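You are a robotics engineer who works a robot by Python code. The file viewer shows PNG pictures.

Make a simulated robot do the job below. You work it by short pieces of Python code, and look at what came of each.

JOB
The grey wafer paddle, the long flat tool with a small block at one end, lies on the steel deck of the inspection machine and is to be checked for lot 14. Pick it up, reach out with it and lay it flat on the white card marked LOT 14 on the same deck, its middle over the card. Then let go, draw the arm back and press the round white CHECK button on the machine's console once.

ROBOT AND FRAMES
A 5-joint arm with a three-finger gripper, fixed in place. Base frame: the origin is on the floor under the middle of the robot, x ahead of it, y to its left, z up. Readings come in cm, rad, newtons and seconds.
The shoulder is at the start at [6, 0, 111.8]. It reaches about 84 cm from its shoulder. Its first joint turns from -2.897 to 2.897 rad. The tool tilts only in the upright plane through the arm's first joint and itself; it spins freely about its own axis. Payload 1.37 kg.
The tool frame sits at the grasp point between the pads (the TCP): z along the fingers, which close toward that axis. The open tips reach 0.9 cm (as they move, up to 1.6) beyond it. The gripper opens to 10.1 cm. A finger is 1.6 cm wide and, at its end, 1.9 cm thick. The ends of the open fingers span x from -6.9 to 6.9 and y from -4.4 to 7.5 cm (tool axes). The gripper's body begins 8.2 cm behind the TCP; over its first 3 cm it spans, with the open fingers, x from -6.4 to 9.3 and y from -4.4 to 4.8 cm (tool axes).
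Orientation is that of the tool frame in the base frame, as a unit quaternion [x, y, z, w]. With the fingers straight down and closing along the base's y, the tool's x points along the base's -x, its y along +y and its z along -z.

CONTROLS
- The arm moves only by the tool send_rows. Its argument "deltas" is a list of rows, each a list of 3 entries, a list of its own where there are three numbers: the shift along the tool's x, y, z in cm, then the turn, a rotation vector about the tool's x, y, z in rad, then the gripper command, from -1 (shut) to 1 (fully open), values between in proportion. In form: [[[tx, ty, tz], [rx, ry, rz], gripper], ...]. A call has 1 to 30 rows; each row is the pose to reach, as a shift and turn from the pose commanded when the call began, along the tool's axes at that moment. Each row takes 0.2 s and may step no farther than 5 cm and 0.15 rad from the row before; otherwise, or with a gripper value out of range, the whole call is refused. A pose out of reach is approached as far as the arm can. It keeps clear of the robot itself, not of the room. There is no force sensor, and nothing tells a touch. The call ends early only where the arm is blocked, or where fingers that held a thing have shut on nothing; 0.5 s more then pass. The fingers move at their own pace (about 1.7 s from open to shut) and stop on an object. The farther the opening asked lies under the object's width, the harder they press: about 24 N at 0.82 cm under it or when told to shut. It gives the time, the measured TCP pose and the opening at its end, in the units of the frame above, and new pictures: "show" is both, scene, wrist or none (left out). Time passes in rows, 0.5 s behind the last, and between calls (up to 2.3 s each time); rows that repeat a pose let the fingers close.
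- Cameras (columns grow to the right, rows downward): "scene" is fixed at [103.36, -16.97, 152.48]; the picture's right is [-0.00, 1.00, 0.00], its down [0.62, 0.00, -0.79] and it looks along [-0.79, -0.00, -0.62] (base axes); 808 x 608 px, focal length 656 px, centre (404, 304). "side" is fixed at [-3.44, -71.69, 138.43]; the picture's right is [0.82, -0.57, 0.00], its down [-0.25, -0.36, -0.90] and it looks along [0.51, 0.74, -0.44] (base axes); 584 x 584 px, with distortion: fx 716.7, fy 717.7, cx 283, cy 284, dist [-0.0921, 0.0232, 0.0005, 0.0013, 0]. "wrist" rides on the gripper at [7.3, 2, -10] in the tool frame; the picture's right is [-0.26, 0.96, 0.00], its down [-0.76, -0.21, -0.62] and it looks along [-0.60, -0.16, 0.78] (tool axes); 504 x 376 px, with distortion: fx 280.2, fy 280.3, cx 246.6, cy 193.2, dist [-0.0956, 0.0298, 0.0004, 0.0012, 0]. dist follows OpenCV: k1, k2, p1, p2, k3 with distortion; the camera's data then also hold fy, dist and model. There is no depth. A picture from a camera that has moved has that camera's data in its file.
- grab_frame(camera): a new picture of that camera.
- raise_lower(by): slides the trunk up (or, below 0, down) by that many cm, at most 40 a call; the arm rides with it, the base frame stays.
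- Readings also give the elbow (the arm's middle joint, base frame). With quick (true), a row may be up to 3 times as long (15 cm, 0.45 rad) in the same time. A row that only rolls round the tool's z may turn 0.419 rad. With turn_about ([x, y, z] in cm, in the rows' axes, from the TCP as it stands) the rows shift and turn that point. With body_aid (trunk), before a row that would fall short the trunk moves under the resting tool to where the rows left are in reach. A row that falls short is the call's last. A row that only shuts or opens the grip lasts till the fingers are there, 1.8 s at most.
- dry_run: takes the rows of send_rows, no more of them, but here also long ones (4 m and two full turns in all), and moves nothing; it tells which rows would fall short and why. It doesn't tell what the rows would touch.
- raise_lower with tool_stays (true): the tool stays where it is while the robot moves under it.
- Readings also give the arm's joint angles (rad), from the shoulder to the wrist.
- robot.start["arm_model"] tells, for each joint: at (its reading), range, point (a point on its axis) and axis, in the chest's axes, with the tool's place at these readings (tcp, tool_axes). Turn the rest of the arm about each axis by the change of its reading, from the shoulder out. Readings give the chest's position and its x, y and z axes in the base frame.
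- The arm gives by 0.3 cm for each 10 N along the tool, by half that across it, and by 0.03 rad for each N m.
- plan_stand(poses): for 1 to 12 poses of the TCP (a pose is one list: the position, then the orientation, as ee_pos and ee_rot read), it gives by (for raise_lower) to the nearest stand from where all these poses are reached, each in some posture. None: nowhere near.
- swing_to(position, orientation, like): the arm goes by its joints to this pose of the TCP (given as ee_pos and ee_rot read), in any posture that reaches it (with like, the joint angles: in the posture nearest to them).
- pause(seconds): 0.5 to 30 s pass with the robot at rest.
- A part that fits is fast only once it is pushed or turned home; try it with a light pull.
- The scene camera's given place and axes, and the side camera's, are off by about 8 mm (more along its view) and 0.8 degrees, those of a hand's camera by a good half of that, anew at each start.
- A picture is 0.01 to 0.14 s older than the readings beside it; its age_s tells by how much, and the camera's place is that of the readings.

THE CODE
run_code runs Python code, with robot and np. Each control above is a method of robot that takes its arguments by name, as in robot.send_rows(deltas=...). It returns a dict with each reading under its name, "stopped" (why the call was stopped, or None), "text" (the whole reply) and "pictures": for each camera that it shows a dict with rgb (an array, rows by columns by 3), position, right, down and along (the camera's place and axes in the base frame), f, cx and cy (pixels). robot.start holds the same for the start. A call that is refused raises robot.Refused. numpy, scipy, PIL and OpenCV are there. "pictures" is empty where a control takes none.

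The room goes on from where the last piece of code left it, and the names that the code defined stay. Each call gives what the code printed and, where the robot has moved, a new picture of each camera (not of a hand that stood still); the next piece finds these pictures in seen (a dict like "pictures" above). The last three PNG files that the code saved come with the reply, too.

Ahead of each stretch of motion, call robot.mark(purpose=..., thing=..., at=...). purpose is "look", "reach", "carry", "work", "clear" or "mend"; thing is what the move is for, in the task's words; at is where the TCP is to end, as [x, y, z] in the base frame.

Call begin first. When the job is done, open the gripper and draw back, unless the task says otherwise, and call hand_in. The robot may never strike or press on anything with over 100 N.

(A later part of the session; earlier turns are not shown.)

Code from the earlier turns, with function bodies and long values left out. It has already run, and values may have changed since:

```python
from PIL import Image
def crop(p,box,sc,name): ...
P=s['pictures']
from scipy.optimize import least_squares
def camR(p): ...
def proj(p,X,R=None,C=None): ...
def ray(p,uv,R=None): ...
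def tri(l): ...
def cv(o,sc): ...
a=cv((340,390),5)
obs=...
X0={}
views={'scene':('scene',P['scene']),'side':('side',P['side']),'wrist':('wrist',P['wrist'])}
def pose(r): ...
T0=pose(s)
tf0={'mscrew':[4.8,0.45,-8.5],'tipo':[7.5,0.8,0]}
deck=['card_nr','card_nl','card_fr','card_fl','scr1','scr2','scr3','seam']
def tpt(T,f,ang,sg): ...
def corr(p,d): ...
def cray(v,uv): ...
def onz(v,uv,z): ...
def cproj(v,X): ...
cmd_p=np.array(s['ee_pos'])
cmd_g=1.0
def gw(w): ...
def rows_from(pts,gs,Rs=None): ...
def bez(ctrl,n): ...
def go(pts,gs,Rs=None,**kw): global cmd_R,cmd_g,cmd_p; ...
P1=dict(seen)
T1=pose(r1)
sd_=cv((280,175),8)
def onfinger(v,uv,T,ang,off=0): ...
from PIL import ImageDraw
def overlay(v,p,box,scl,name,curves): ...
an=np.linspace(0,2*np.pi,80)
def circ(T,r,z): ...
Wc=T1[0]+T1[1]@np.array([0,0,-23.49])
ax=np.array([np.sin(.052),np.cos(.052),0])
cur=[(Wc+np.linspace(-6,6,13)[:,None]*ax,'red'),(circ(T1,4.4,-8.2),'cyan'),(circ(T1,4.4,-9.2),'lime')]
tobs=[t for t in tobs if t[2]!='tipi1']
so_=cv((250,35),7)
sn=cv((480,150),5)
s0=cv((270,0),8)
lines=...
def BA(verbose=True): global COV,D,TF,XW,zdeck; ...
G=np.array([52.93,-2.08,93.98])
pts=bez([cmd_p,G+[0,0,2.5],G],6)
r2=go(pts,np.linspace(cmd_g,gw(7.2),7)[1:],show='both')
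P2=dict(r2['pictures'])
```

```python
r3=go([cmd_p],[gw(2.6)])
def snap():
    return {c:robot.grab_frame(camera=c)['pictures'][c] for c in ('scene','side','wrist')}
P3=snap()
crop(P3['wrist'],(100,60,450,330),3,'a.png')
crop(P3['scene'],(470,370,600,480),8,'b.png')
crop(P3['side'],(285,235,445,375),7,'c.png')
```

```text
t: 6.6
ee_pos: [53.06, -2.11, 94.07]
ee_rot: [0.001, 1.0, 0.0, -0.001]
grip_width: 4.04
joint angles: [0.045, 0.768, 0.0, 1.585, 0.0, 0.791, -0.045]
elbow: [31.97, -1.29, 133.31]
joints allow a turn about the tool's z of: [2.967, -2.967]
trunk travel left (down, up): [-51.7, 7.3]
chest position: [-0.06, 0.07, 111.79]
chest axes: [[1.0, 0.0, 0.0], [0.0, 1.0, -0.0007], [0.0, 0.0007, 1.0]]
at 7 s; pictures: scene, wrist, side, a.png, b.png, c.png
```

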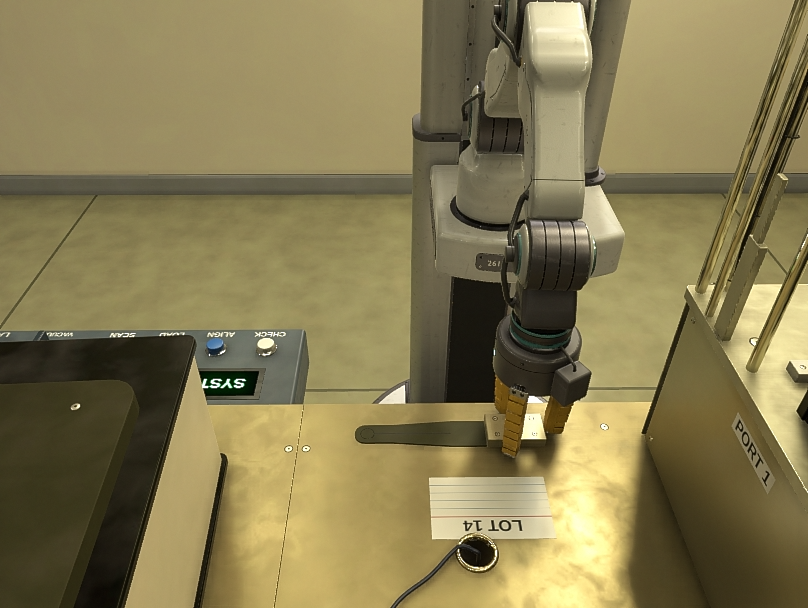

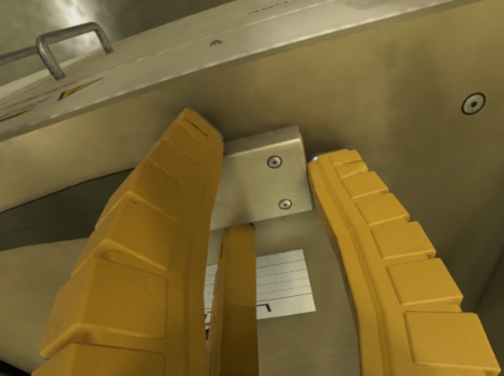

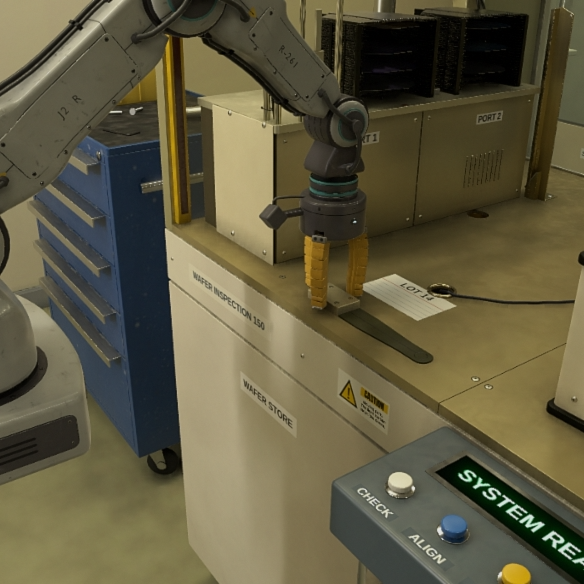

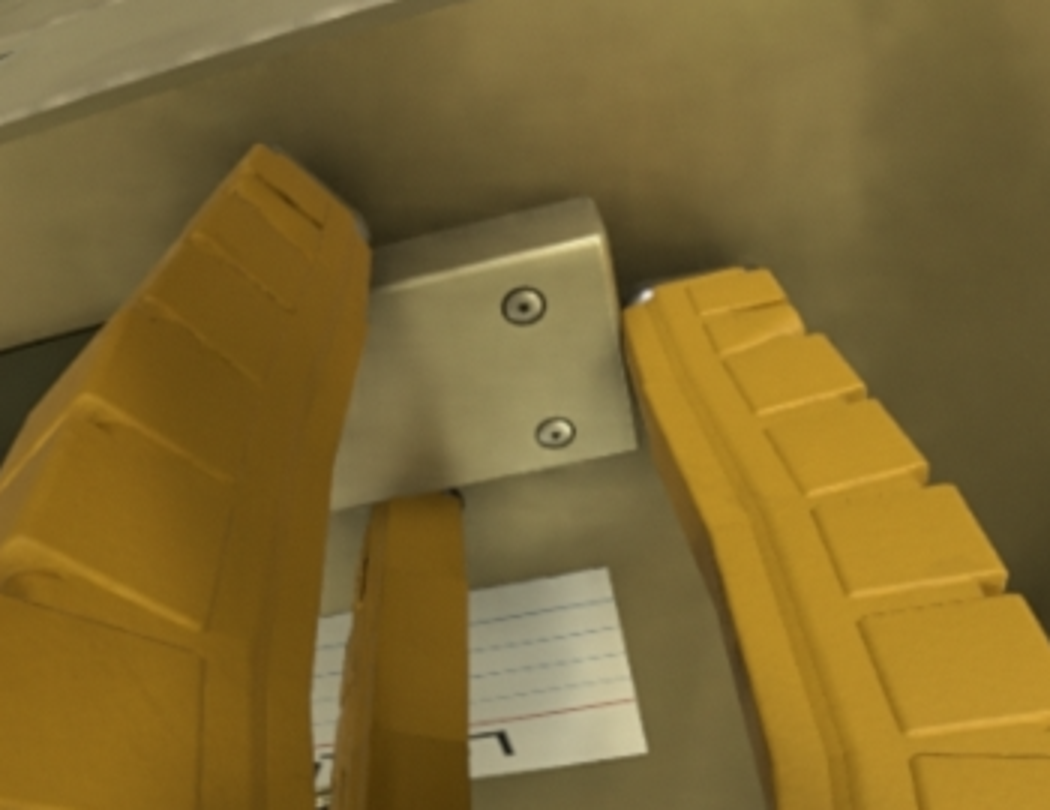

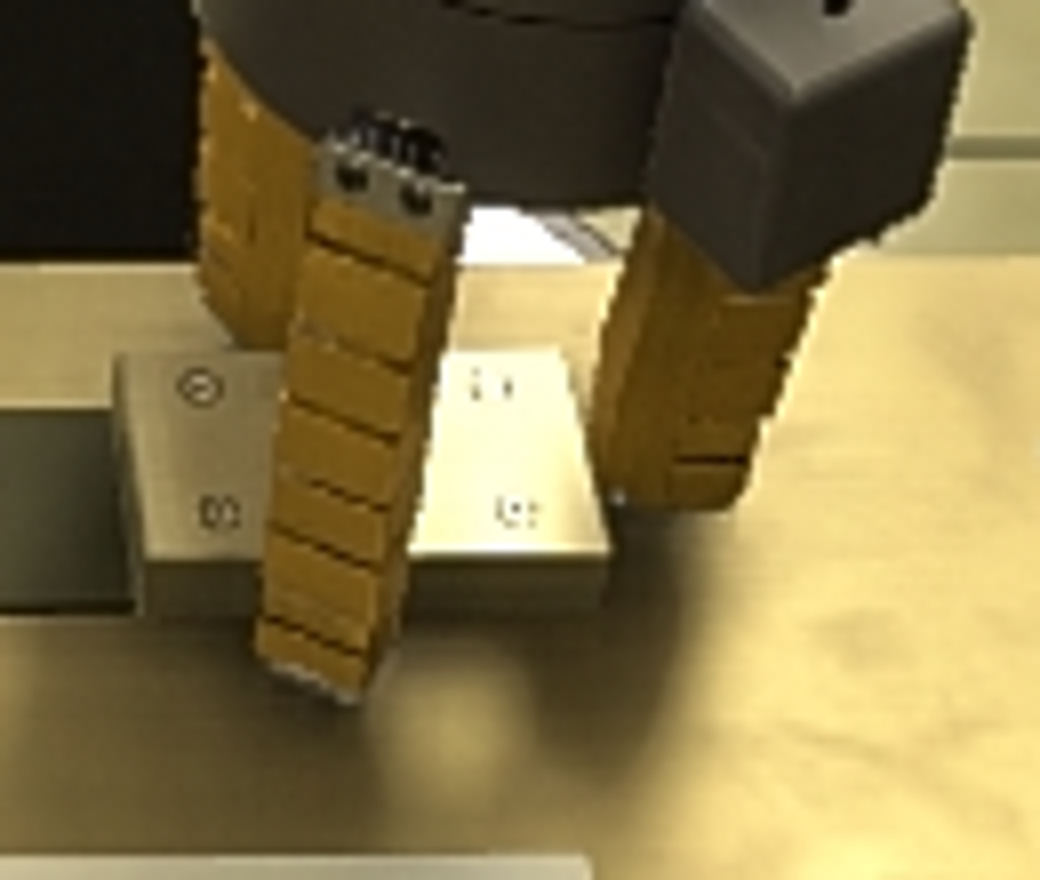

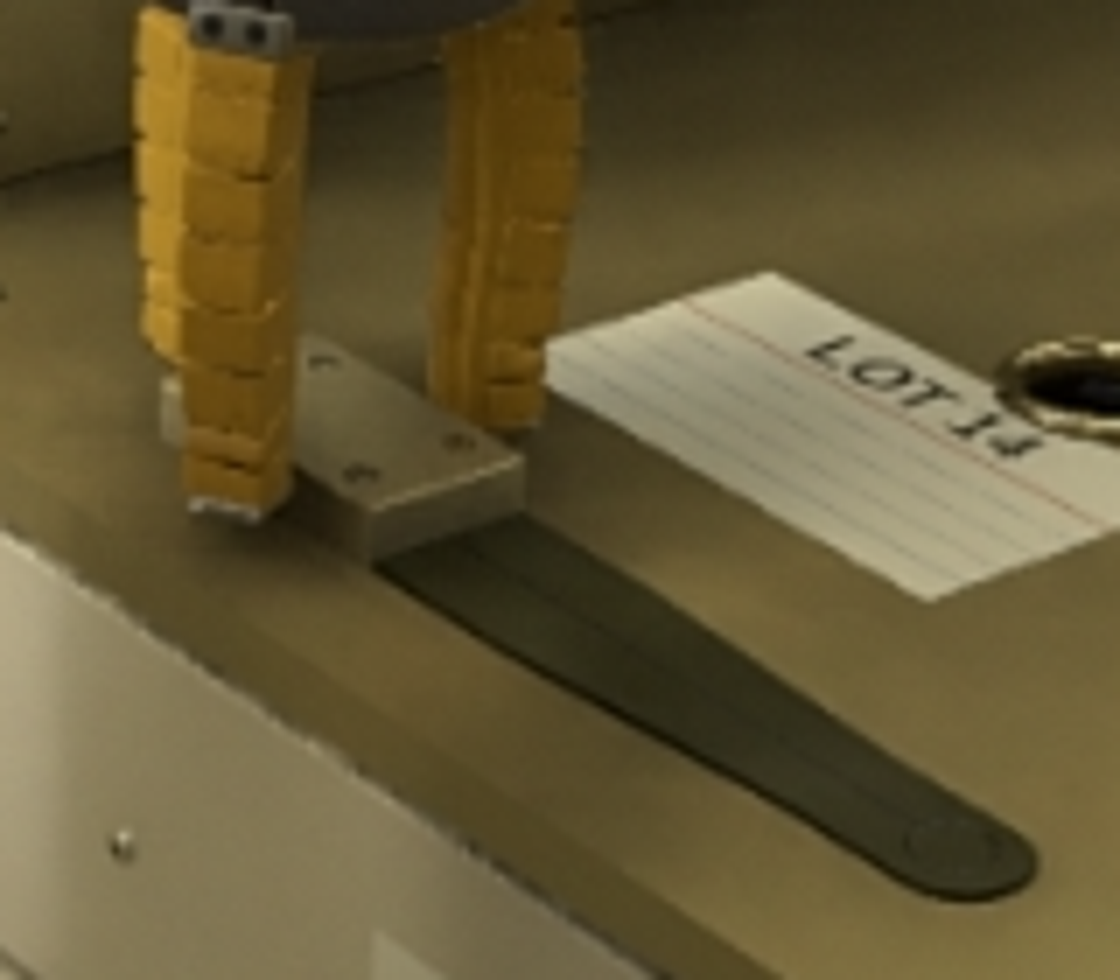

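```python
PL=np.array([62.75,1.45,94.05])
robot.mark(purpose='carry',thing='grey wafer paddle',at=PL.tolist())
apex=np.array([57.0,-0.6,100.2])
pts=bez([cmd_p,cmd_p+[0,0,4],[54,-1.7,100.0],apex],7)
r4=go(pts,[cmd_g]*7)
P4=snap()
crop(P4['wrist'],(100,60,450,330),3,'a.png')
crop(P4['scene'],(350,330,630,560),4,'b.png')
crop(P4['side'],(290,185,480,375),6,'c.png')
```

```text
t: 8.5
ee_pos: [56.94, -0.55, 100.04]
ee_rot: [0.001, 1.0, 0.0, -0.001]
grip_width: 3.94
joint angles: [0.012, 0.784, 0.0, 1.29, 0.0, 1.072, -0.012]
elbow: [32.19, -0.29, 133.24]
joints allow a turn about the tool's z of: [2.967, -2.967]
trunk travel left (down, up): [-51.7, 7.3]
chest position: [-0.02, 0.06, 111.79]
chest axes: [[1.0, 0.0, -0.0004], [0.0, 1.0, -0.0007], [0.0004, 0.0007, 1.0]]
at 8 s; pictures: scene, wrist, side, a.png, b.png, c.png
```

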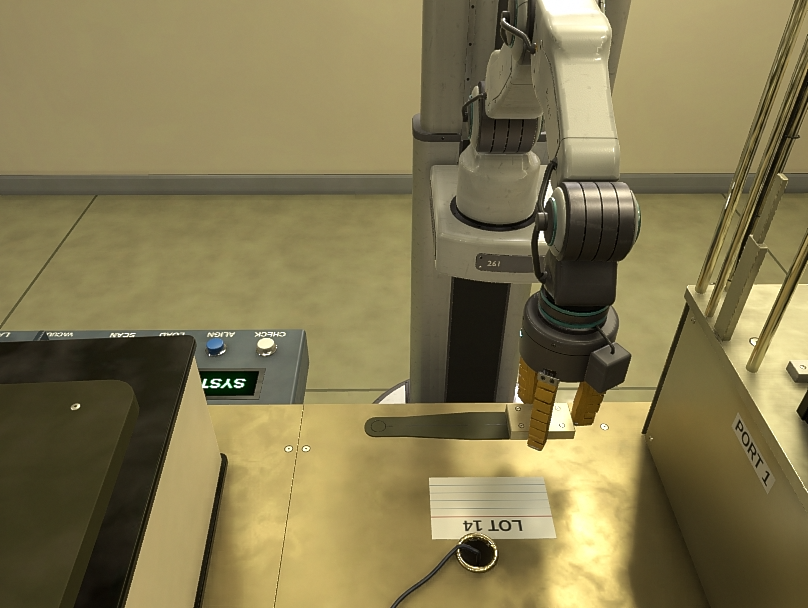

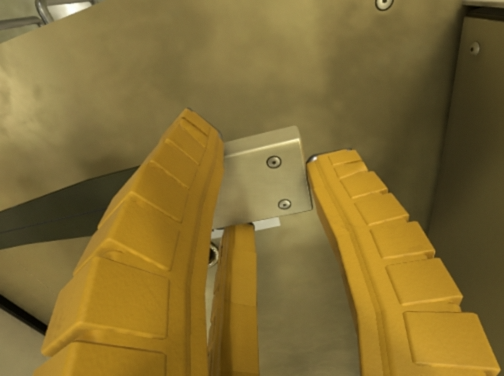

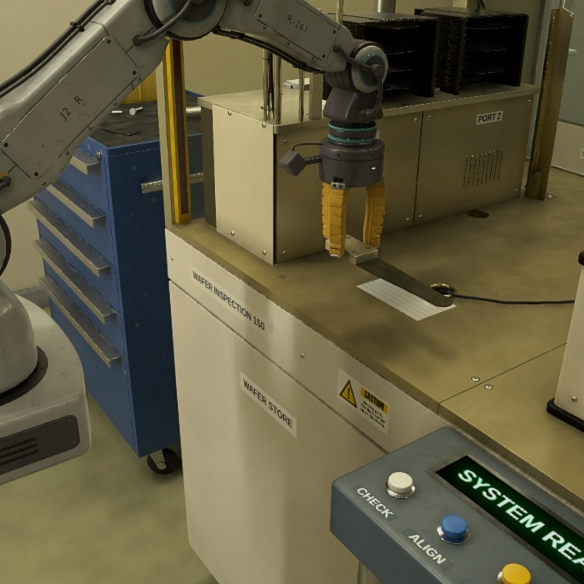

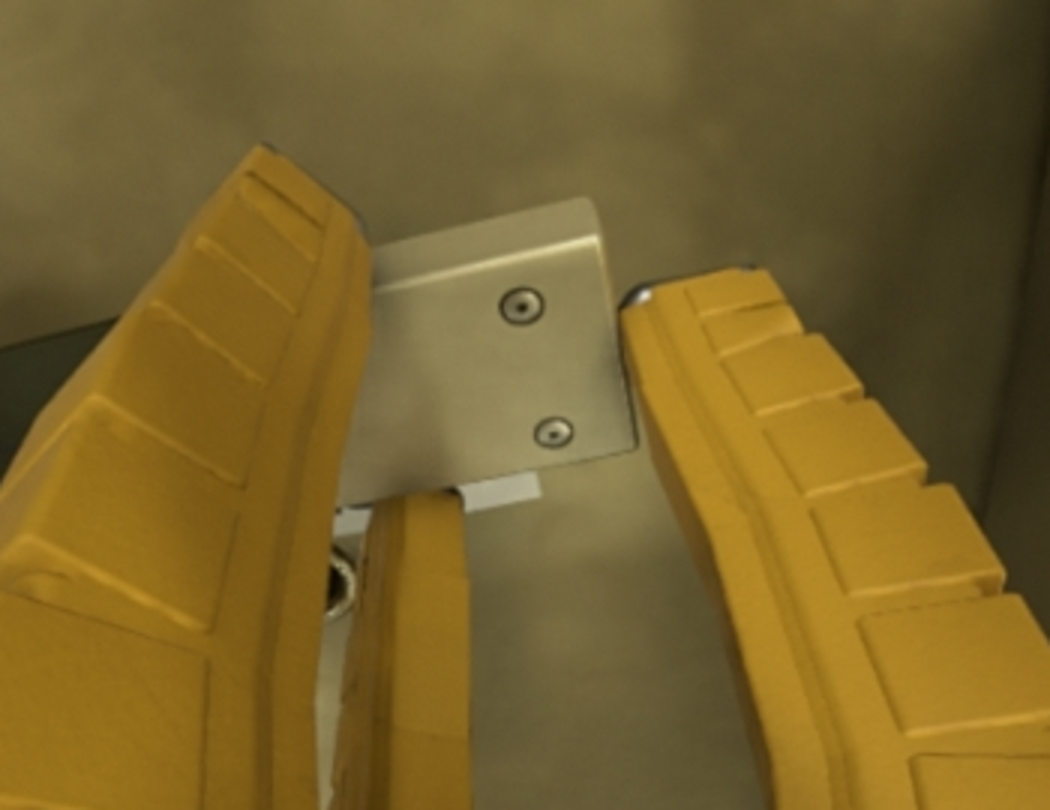

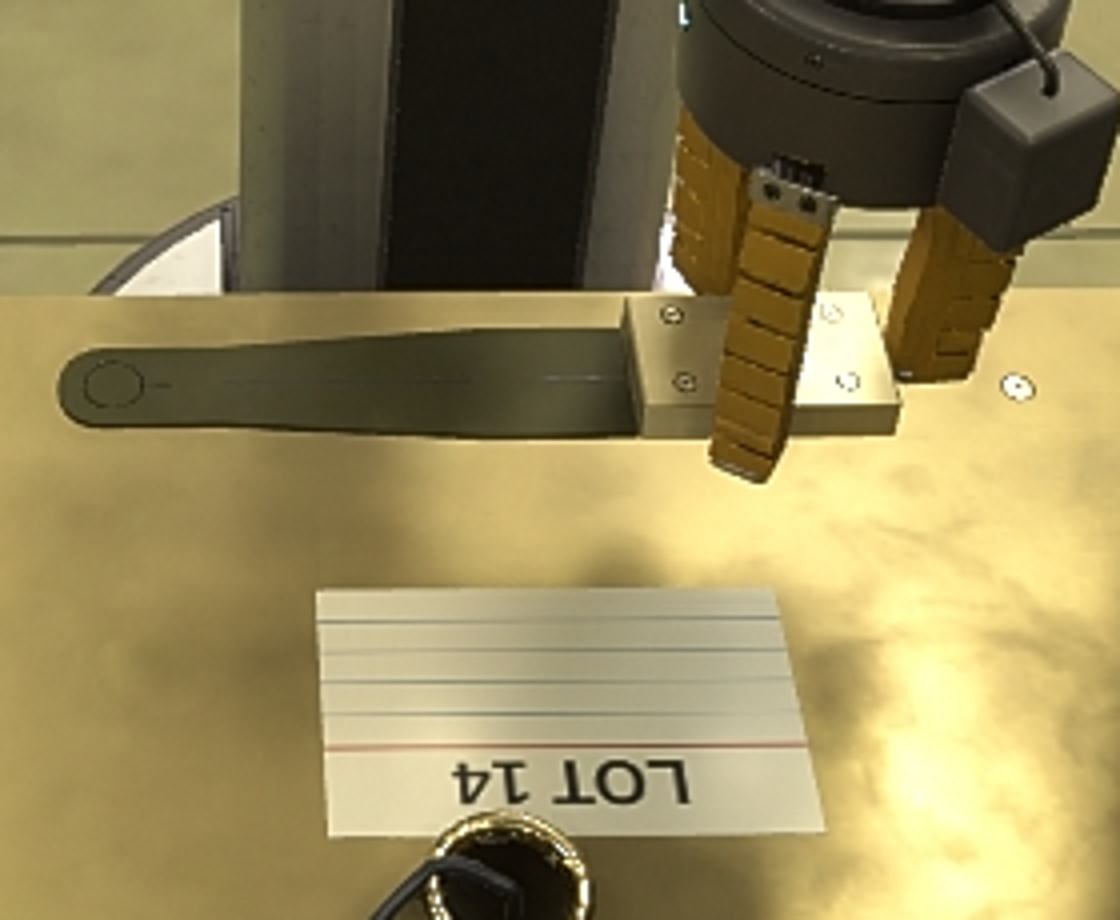

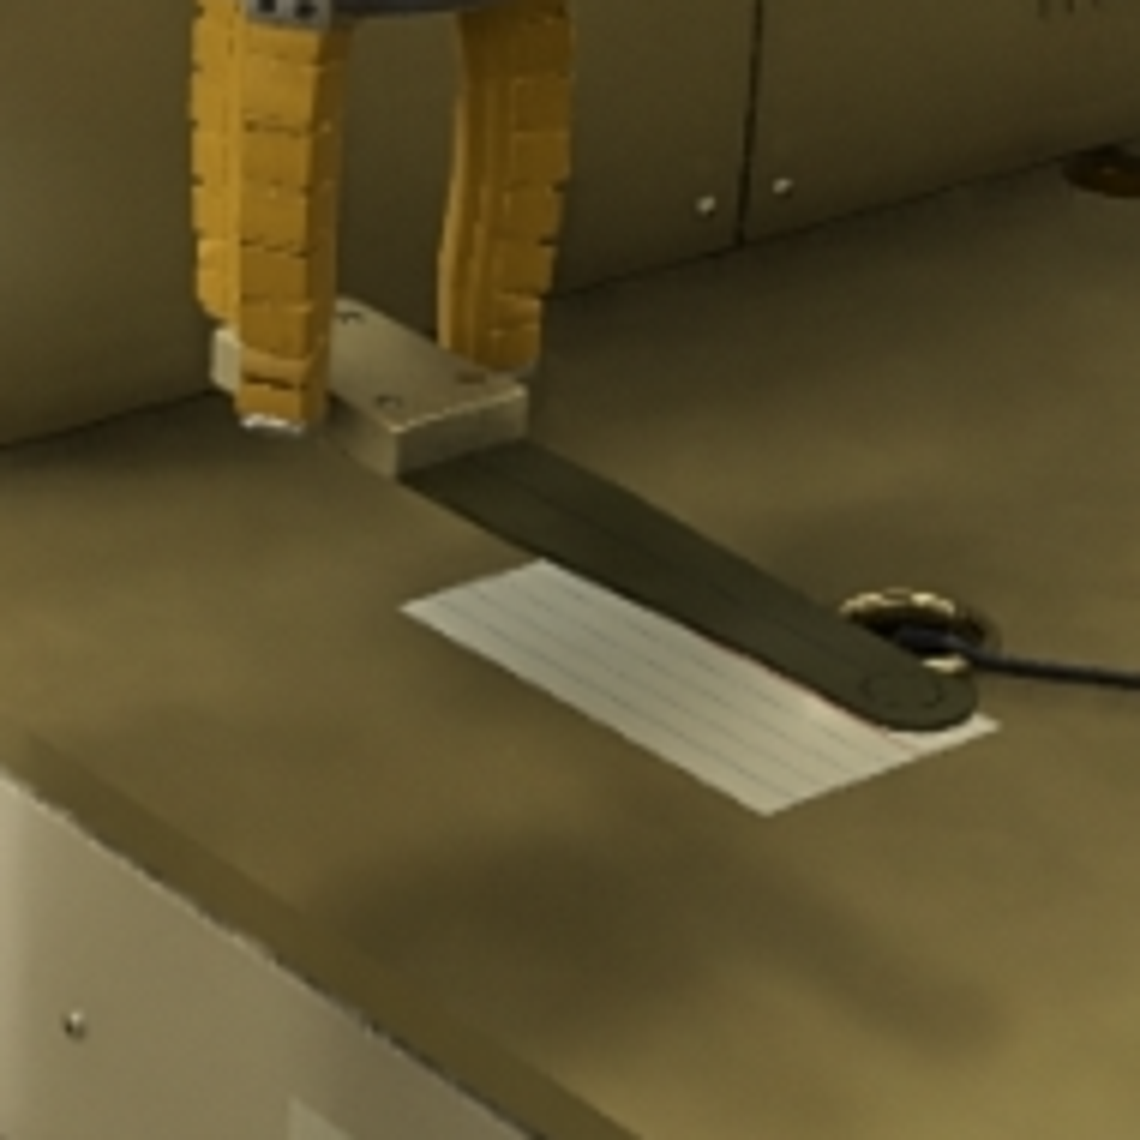

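```python
q=cv((350,330),4); q2=cv((290,185),6)
ring=tri([cray('scene',q(113,384)),cray('side',q2(901,688))]); snr=tri([cray('scene',q(672,314)),cray('side',q2(389,402))]); sfr=tri([cray('scene',q(685,382)),cray('side',q2(470,377))])
print(ring,snr,sfr)
dz=(snr[0][2]+sfr[0][2])/2-ring[0][2]-1.16; print('tip droop',dz)
if abs(dz)<0.8 and abs(ring[0][0]-57)<0.8:
    PL=np.array([62.8,1.45,94.08])
    robot.mark(purpose='carry',thing='grey wafer paddle',at=PL.tolist())
    pts=np.vstack([bez([cmd_p,[61.5,1.0,100.3],PL+[0,0,4.5],PL+[0,0,0.15]],9),PL])
    r5=go(pts,[cmd_g]*len(pts))
    P5=snap()
    crop(P5['wrist'],(100,60,450,330),3,'a.png')
    crop(P5['scene'],(370,420,650,590),4,'b.png')
    crop(P5['side'],(330,225,520,365),6,'c.png')
```

```text
(array([ 57.00767765, -18.82887906,  98.25718353]), [np.float64(0.03238842569577268), np.float64(0.032388425695785816)]) (array([55.77832345, -3.79670248, 99.51502742]), [np.float64(0.0007197031682070526), np.float64(0.0007197031682026333)]) (array([58.19767947, -3.80281176, 99.55449406]), [np.float64(0.017603954459879792), np.float64(0.017603954459873564)])
tip droop 0.11757721010232225
t: 10.9
ee_pos: [62.9, 1.46, 94.18]
ee_rot: [0.0, 1.0, 0.0, -0.001]
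grip_width: 3.89
joint angles: [-0.023, 1.066, 0.0, 0.92, 0.0, 1.155, 0.023]
elbow: [37.29, 0.74, 125.11]
joints allow a turn about the tool's z of: [2.967, -2.967]
trunk travel left (down, up): [-51.7, 7.3]
chest position: [-0.0, 0.08, 111.79]
chest axes: [[1.0, 0.0, -0.0005], [0.0, 1.0, -0.0008], [0.0005, 0.0008, 1.0]]
at 11 s; pictures: scene, wrist, side, a.png, b.png, c.png
```

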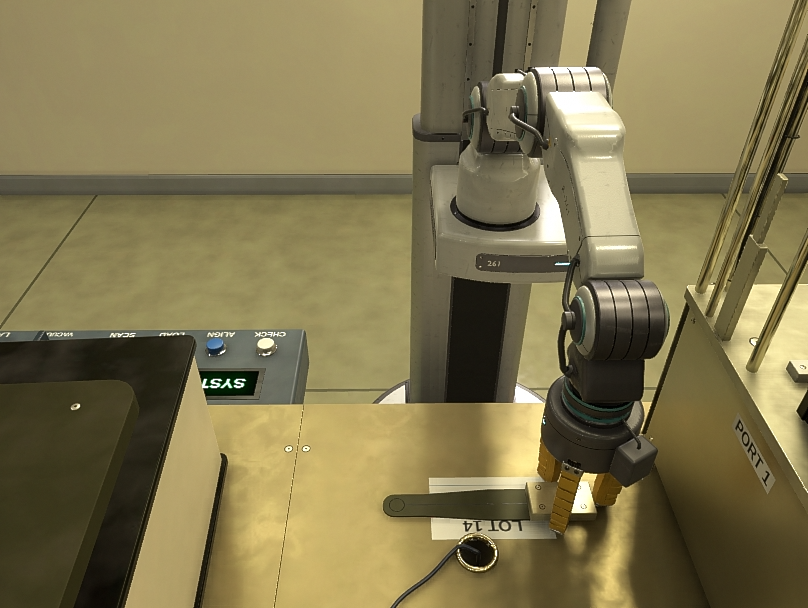

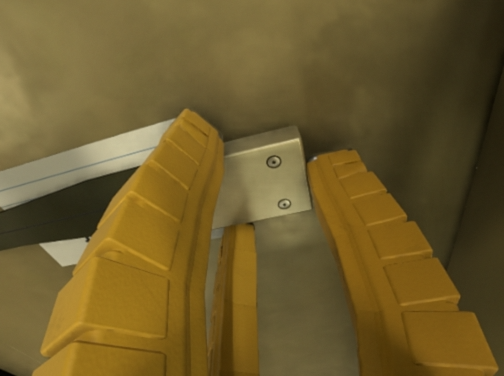

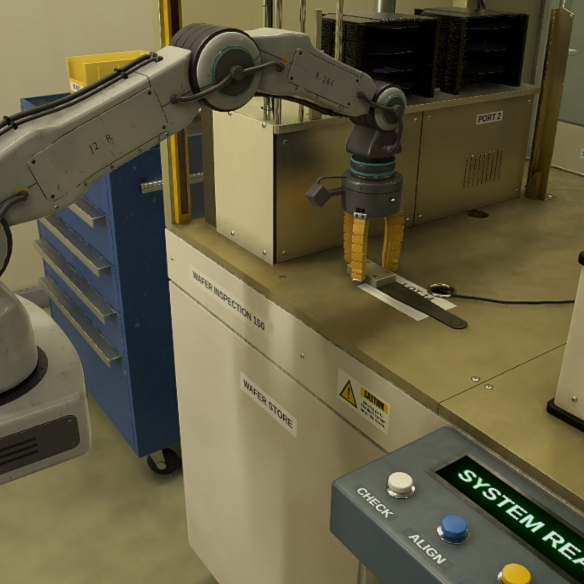

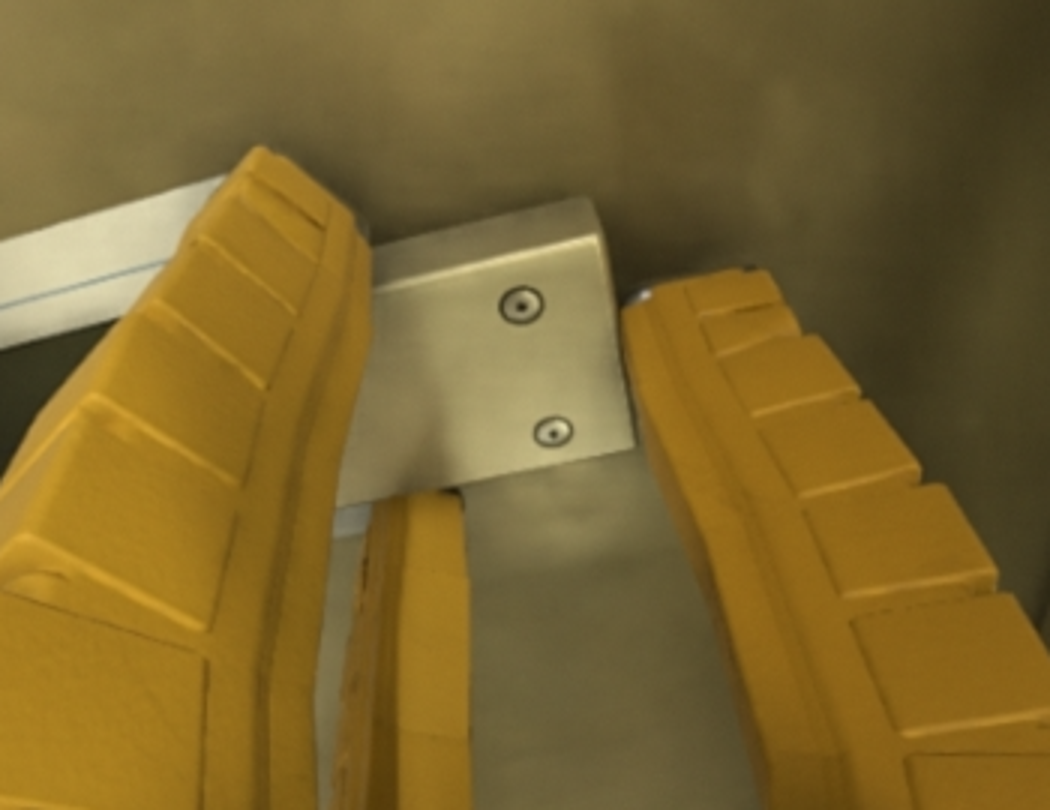

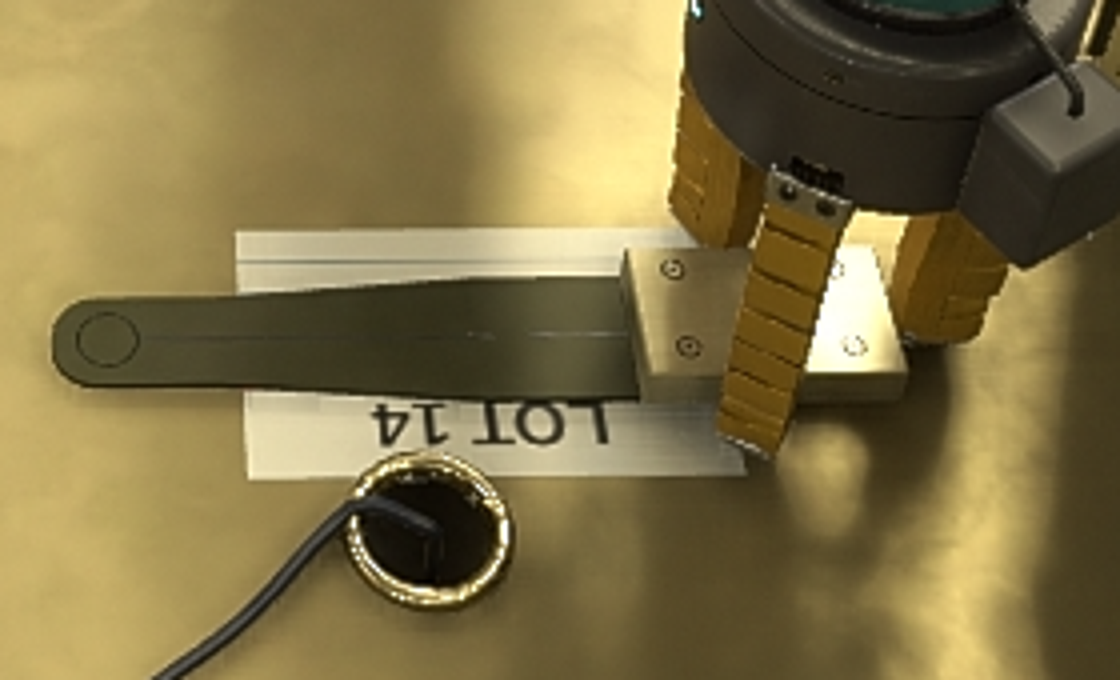

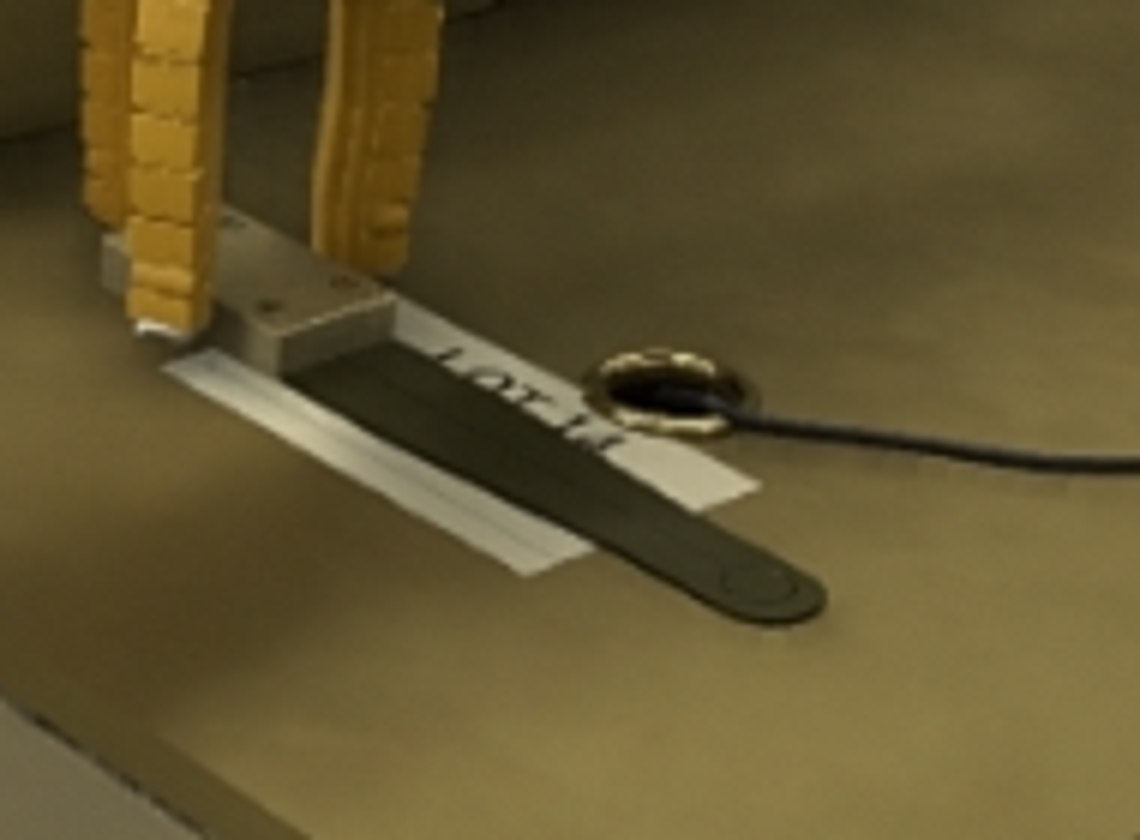

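```python
q=cv((370,420),4); q2=cv((330,225),6)
ring=tri([cray('scene',q(107,339)),cray('side',q2(757,580))]); snr=tri([cray('scene',q(672,269)),cray('side',q2(270,306))])
print(ring,snr)
assert snr[0][2]<93.9
BK=np.array([49,-11,105.])
robot.mark(purpose='clear',thing='grey wafer paddle',at=BK.tolist())
pts=np.vstack([cmd_p,bez([cmd_p,cmd_p+[0,0,8],[60,-0.5,105],BK],10)])
go(pts[:1],[gw(6.8)])
r6=go(pts[1:],[cmd_g]*10)
P6=snap()
crop(P6['scene'],(370,420,650,590),4,'b.png')
crop(P6['side'],(330,225,520,365),6,'c.png')
```

```text
(array([ 62.8500829 , -16.86659792,  92.4972652 ]), [np.float64(0.039217516512254726), np.float64(0.03921751651225118)]) (array([61.59270626, -1.85187717, 93.62372134]), [np.float64(0.02057884191437447), np.float64(0.02057884191435867)])
t: 11.8
ee_pos: [62.95, 1.42, 94.13]
ee_rot: [0.0, 1.0, 0.0, -0.001]
grip_width: 6.68
joint angles: [-0.023, 1.07, 0.0, 0.913, 0.0, 1.157, 0.023]
elbow: [37.34, 0.75, 124.82]
joints allow a turn about the tool's z of: [2.967, -2.967]
trunk travel left (down, up): [-51.7, 7.3]
chest position: [-0.0, 0.07, 111.79]
chest axes: [[1.0, 0.0, -0.0005], [0.0, 1.0, -0.0007], [0.0005, 0.0007, 1.0]]
t: 14.3
ee_pos: [48.95, -11.19, 105.24]
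ee_rot: [0.0, 1.0, -0.001, 0.0]
grip_width: 6.68
joint angles: [0.255, 0.529, 0.0, 1.583, 0.0, 1.028, -0.255]
elbow: [25.16, -5.14, 139.18]
joints allow a turn about the tool's z of: [3.142, -2.618]
trunk travel left (down, up): [-51.7, 7.3]
chest position: [-0.06, 0.04, 111.79]
chest axes: [[1.0, 0.0, 0.0], [0.0, 1.0, -0.0004], [0.0, 0.0004, 1.0]]
at 14 s; pictures: scene, wrist, side, b.png, c.png
```

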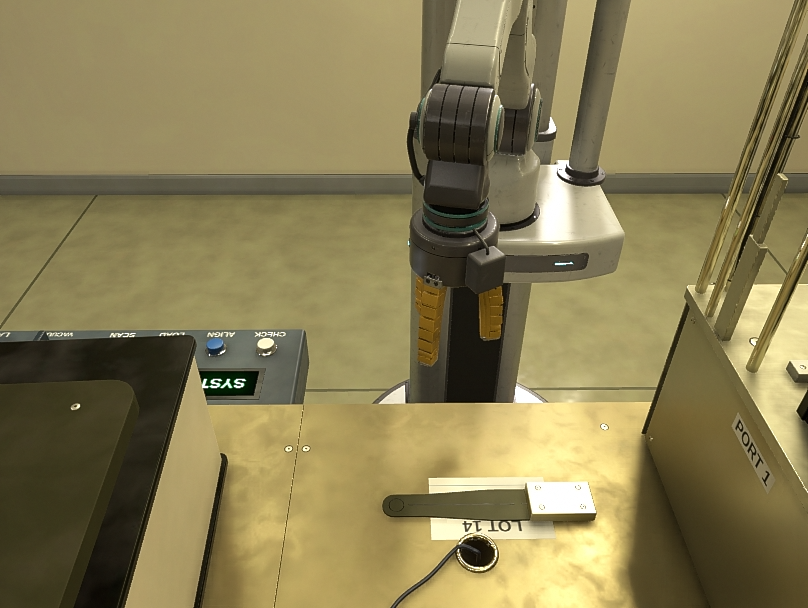

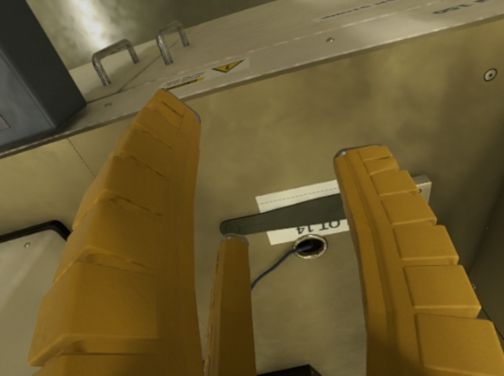

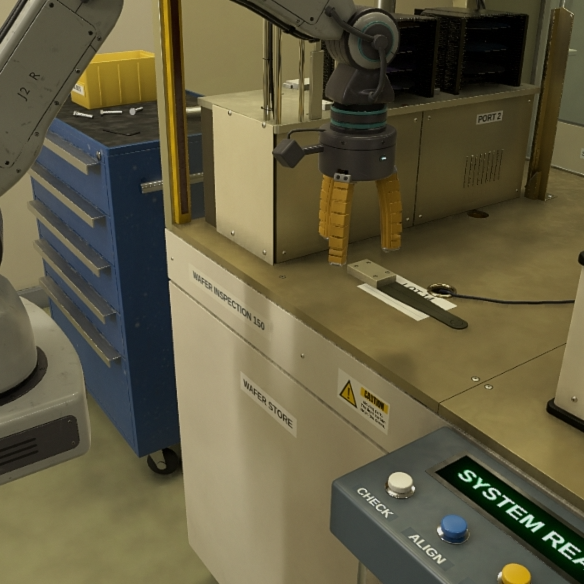

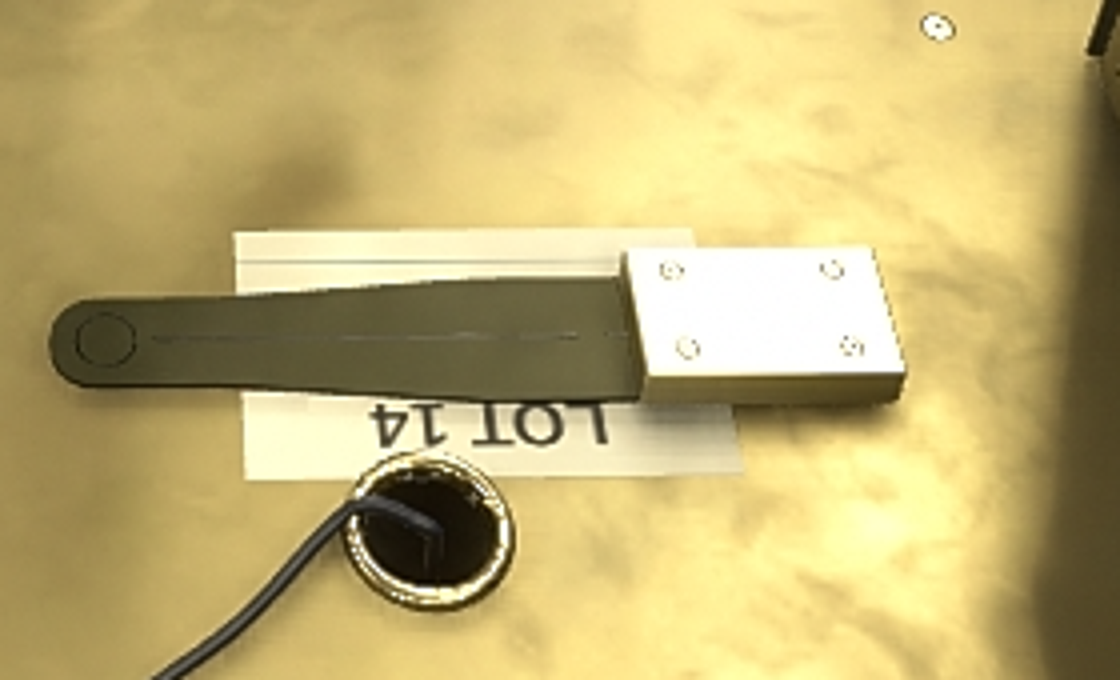

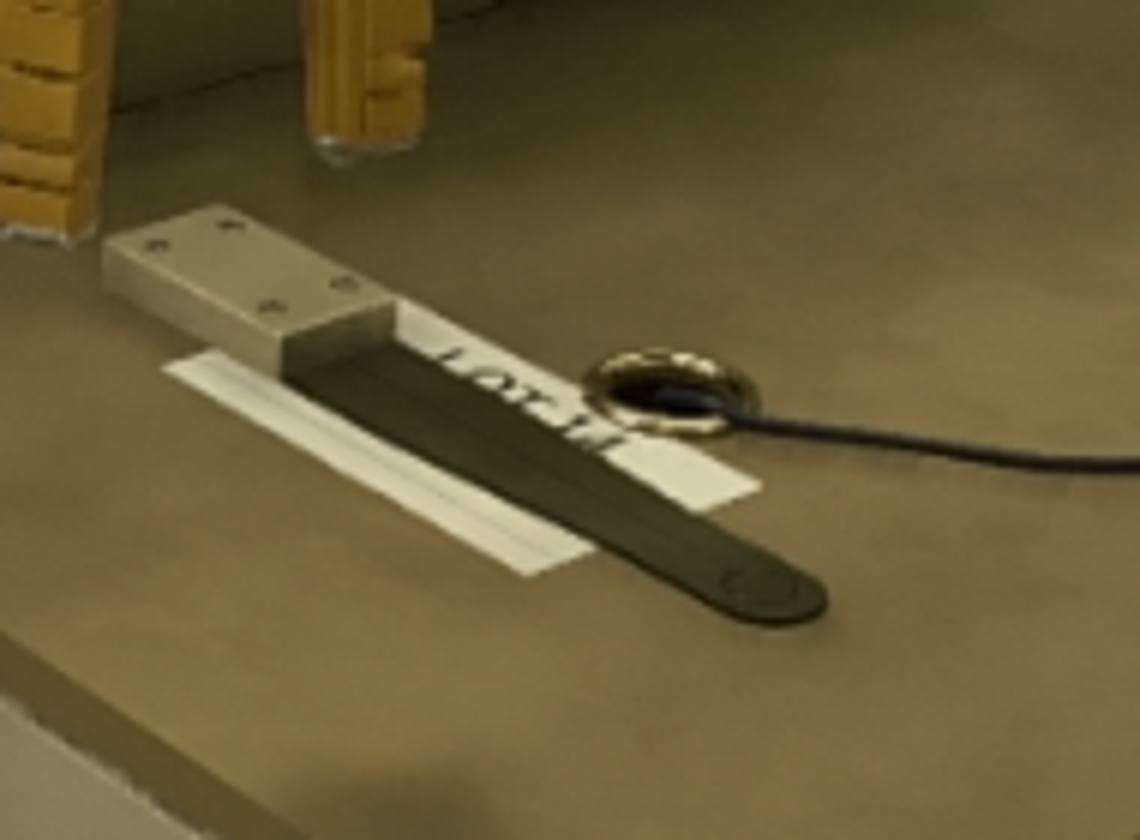

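```python
B=XW['check'].copy(); H=np.array([B[0],B[1],96.0])
pts=bez([cmd_p,[41,-25,105.5],H+[0,0,8],H],12)
gs=np.clip(np.linspace(cmd_g,-1.9,13)[1:],-1,1)
d=robot.dry_run(deltas=rows_from(pts,gs)); print(d['text'])
robot.mark(purpose='reach',thing='white CHECK button',at=H.tolist())
r7=go(pts,gs)
P7=snap(); T7=pose(r7)
crop(P7['wrist'],(100,60,450,330),3,'a.png')
crop(P7['scene'],(200,250,320,380),8,'b.png')
crop(P7['side'],(340,380,470,520),8,'c.png')
```

```text
every row is in reach
t: 17.6
ee_pos: [36.38, -35.21, 95.87]
ee_rot: [-0.001, 1.0, -0.001, 0.0]
grip_width: 0.03
joint angles: [0.857, 0.714, 0.0, 1.614, 0.0, 0.81, -0.859]
elbow: [22.07, -18.59, 134.92]
joints allow a turn about the tool's z of: [3.84, -2.094]
trunk travel left (down, up): [-51.7, 7.3]
chest position: [-0.05, -0.05, 111.63]
chest axes: [[1.0, 0.0, 0.0002], [0.0, 1.0, 0.0003], [-0.0002, -0.0003, 1.0]]
at 18 s; pictures: scene, wrist, side, a.png, b.png, c.png
```

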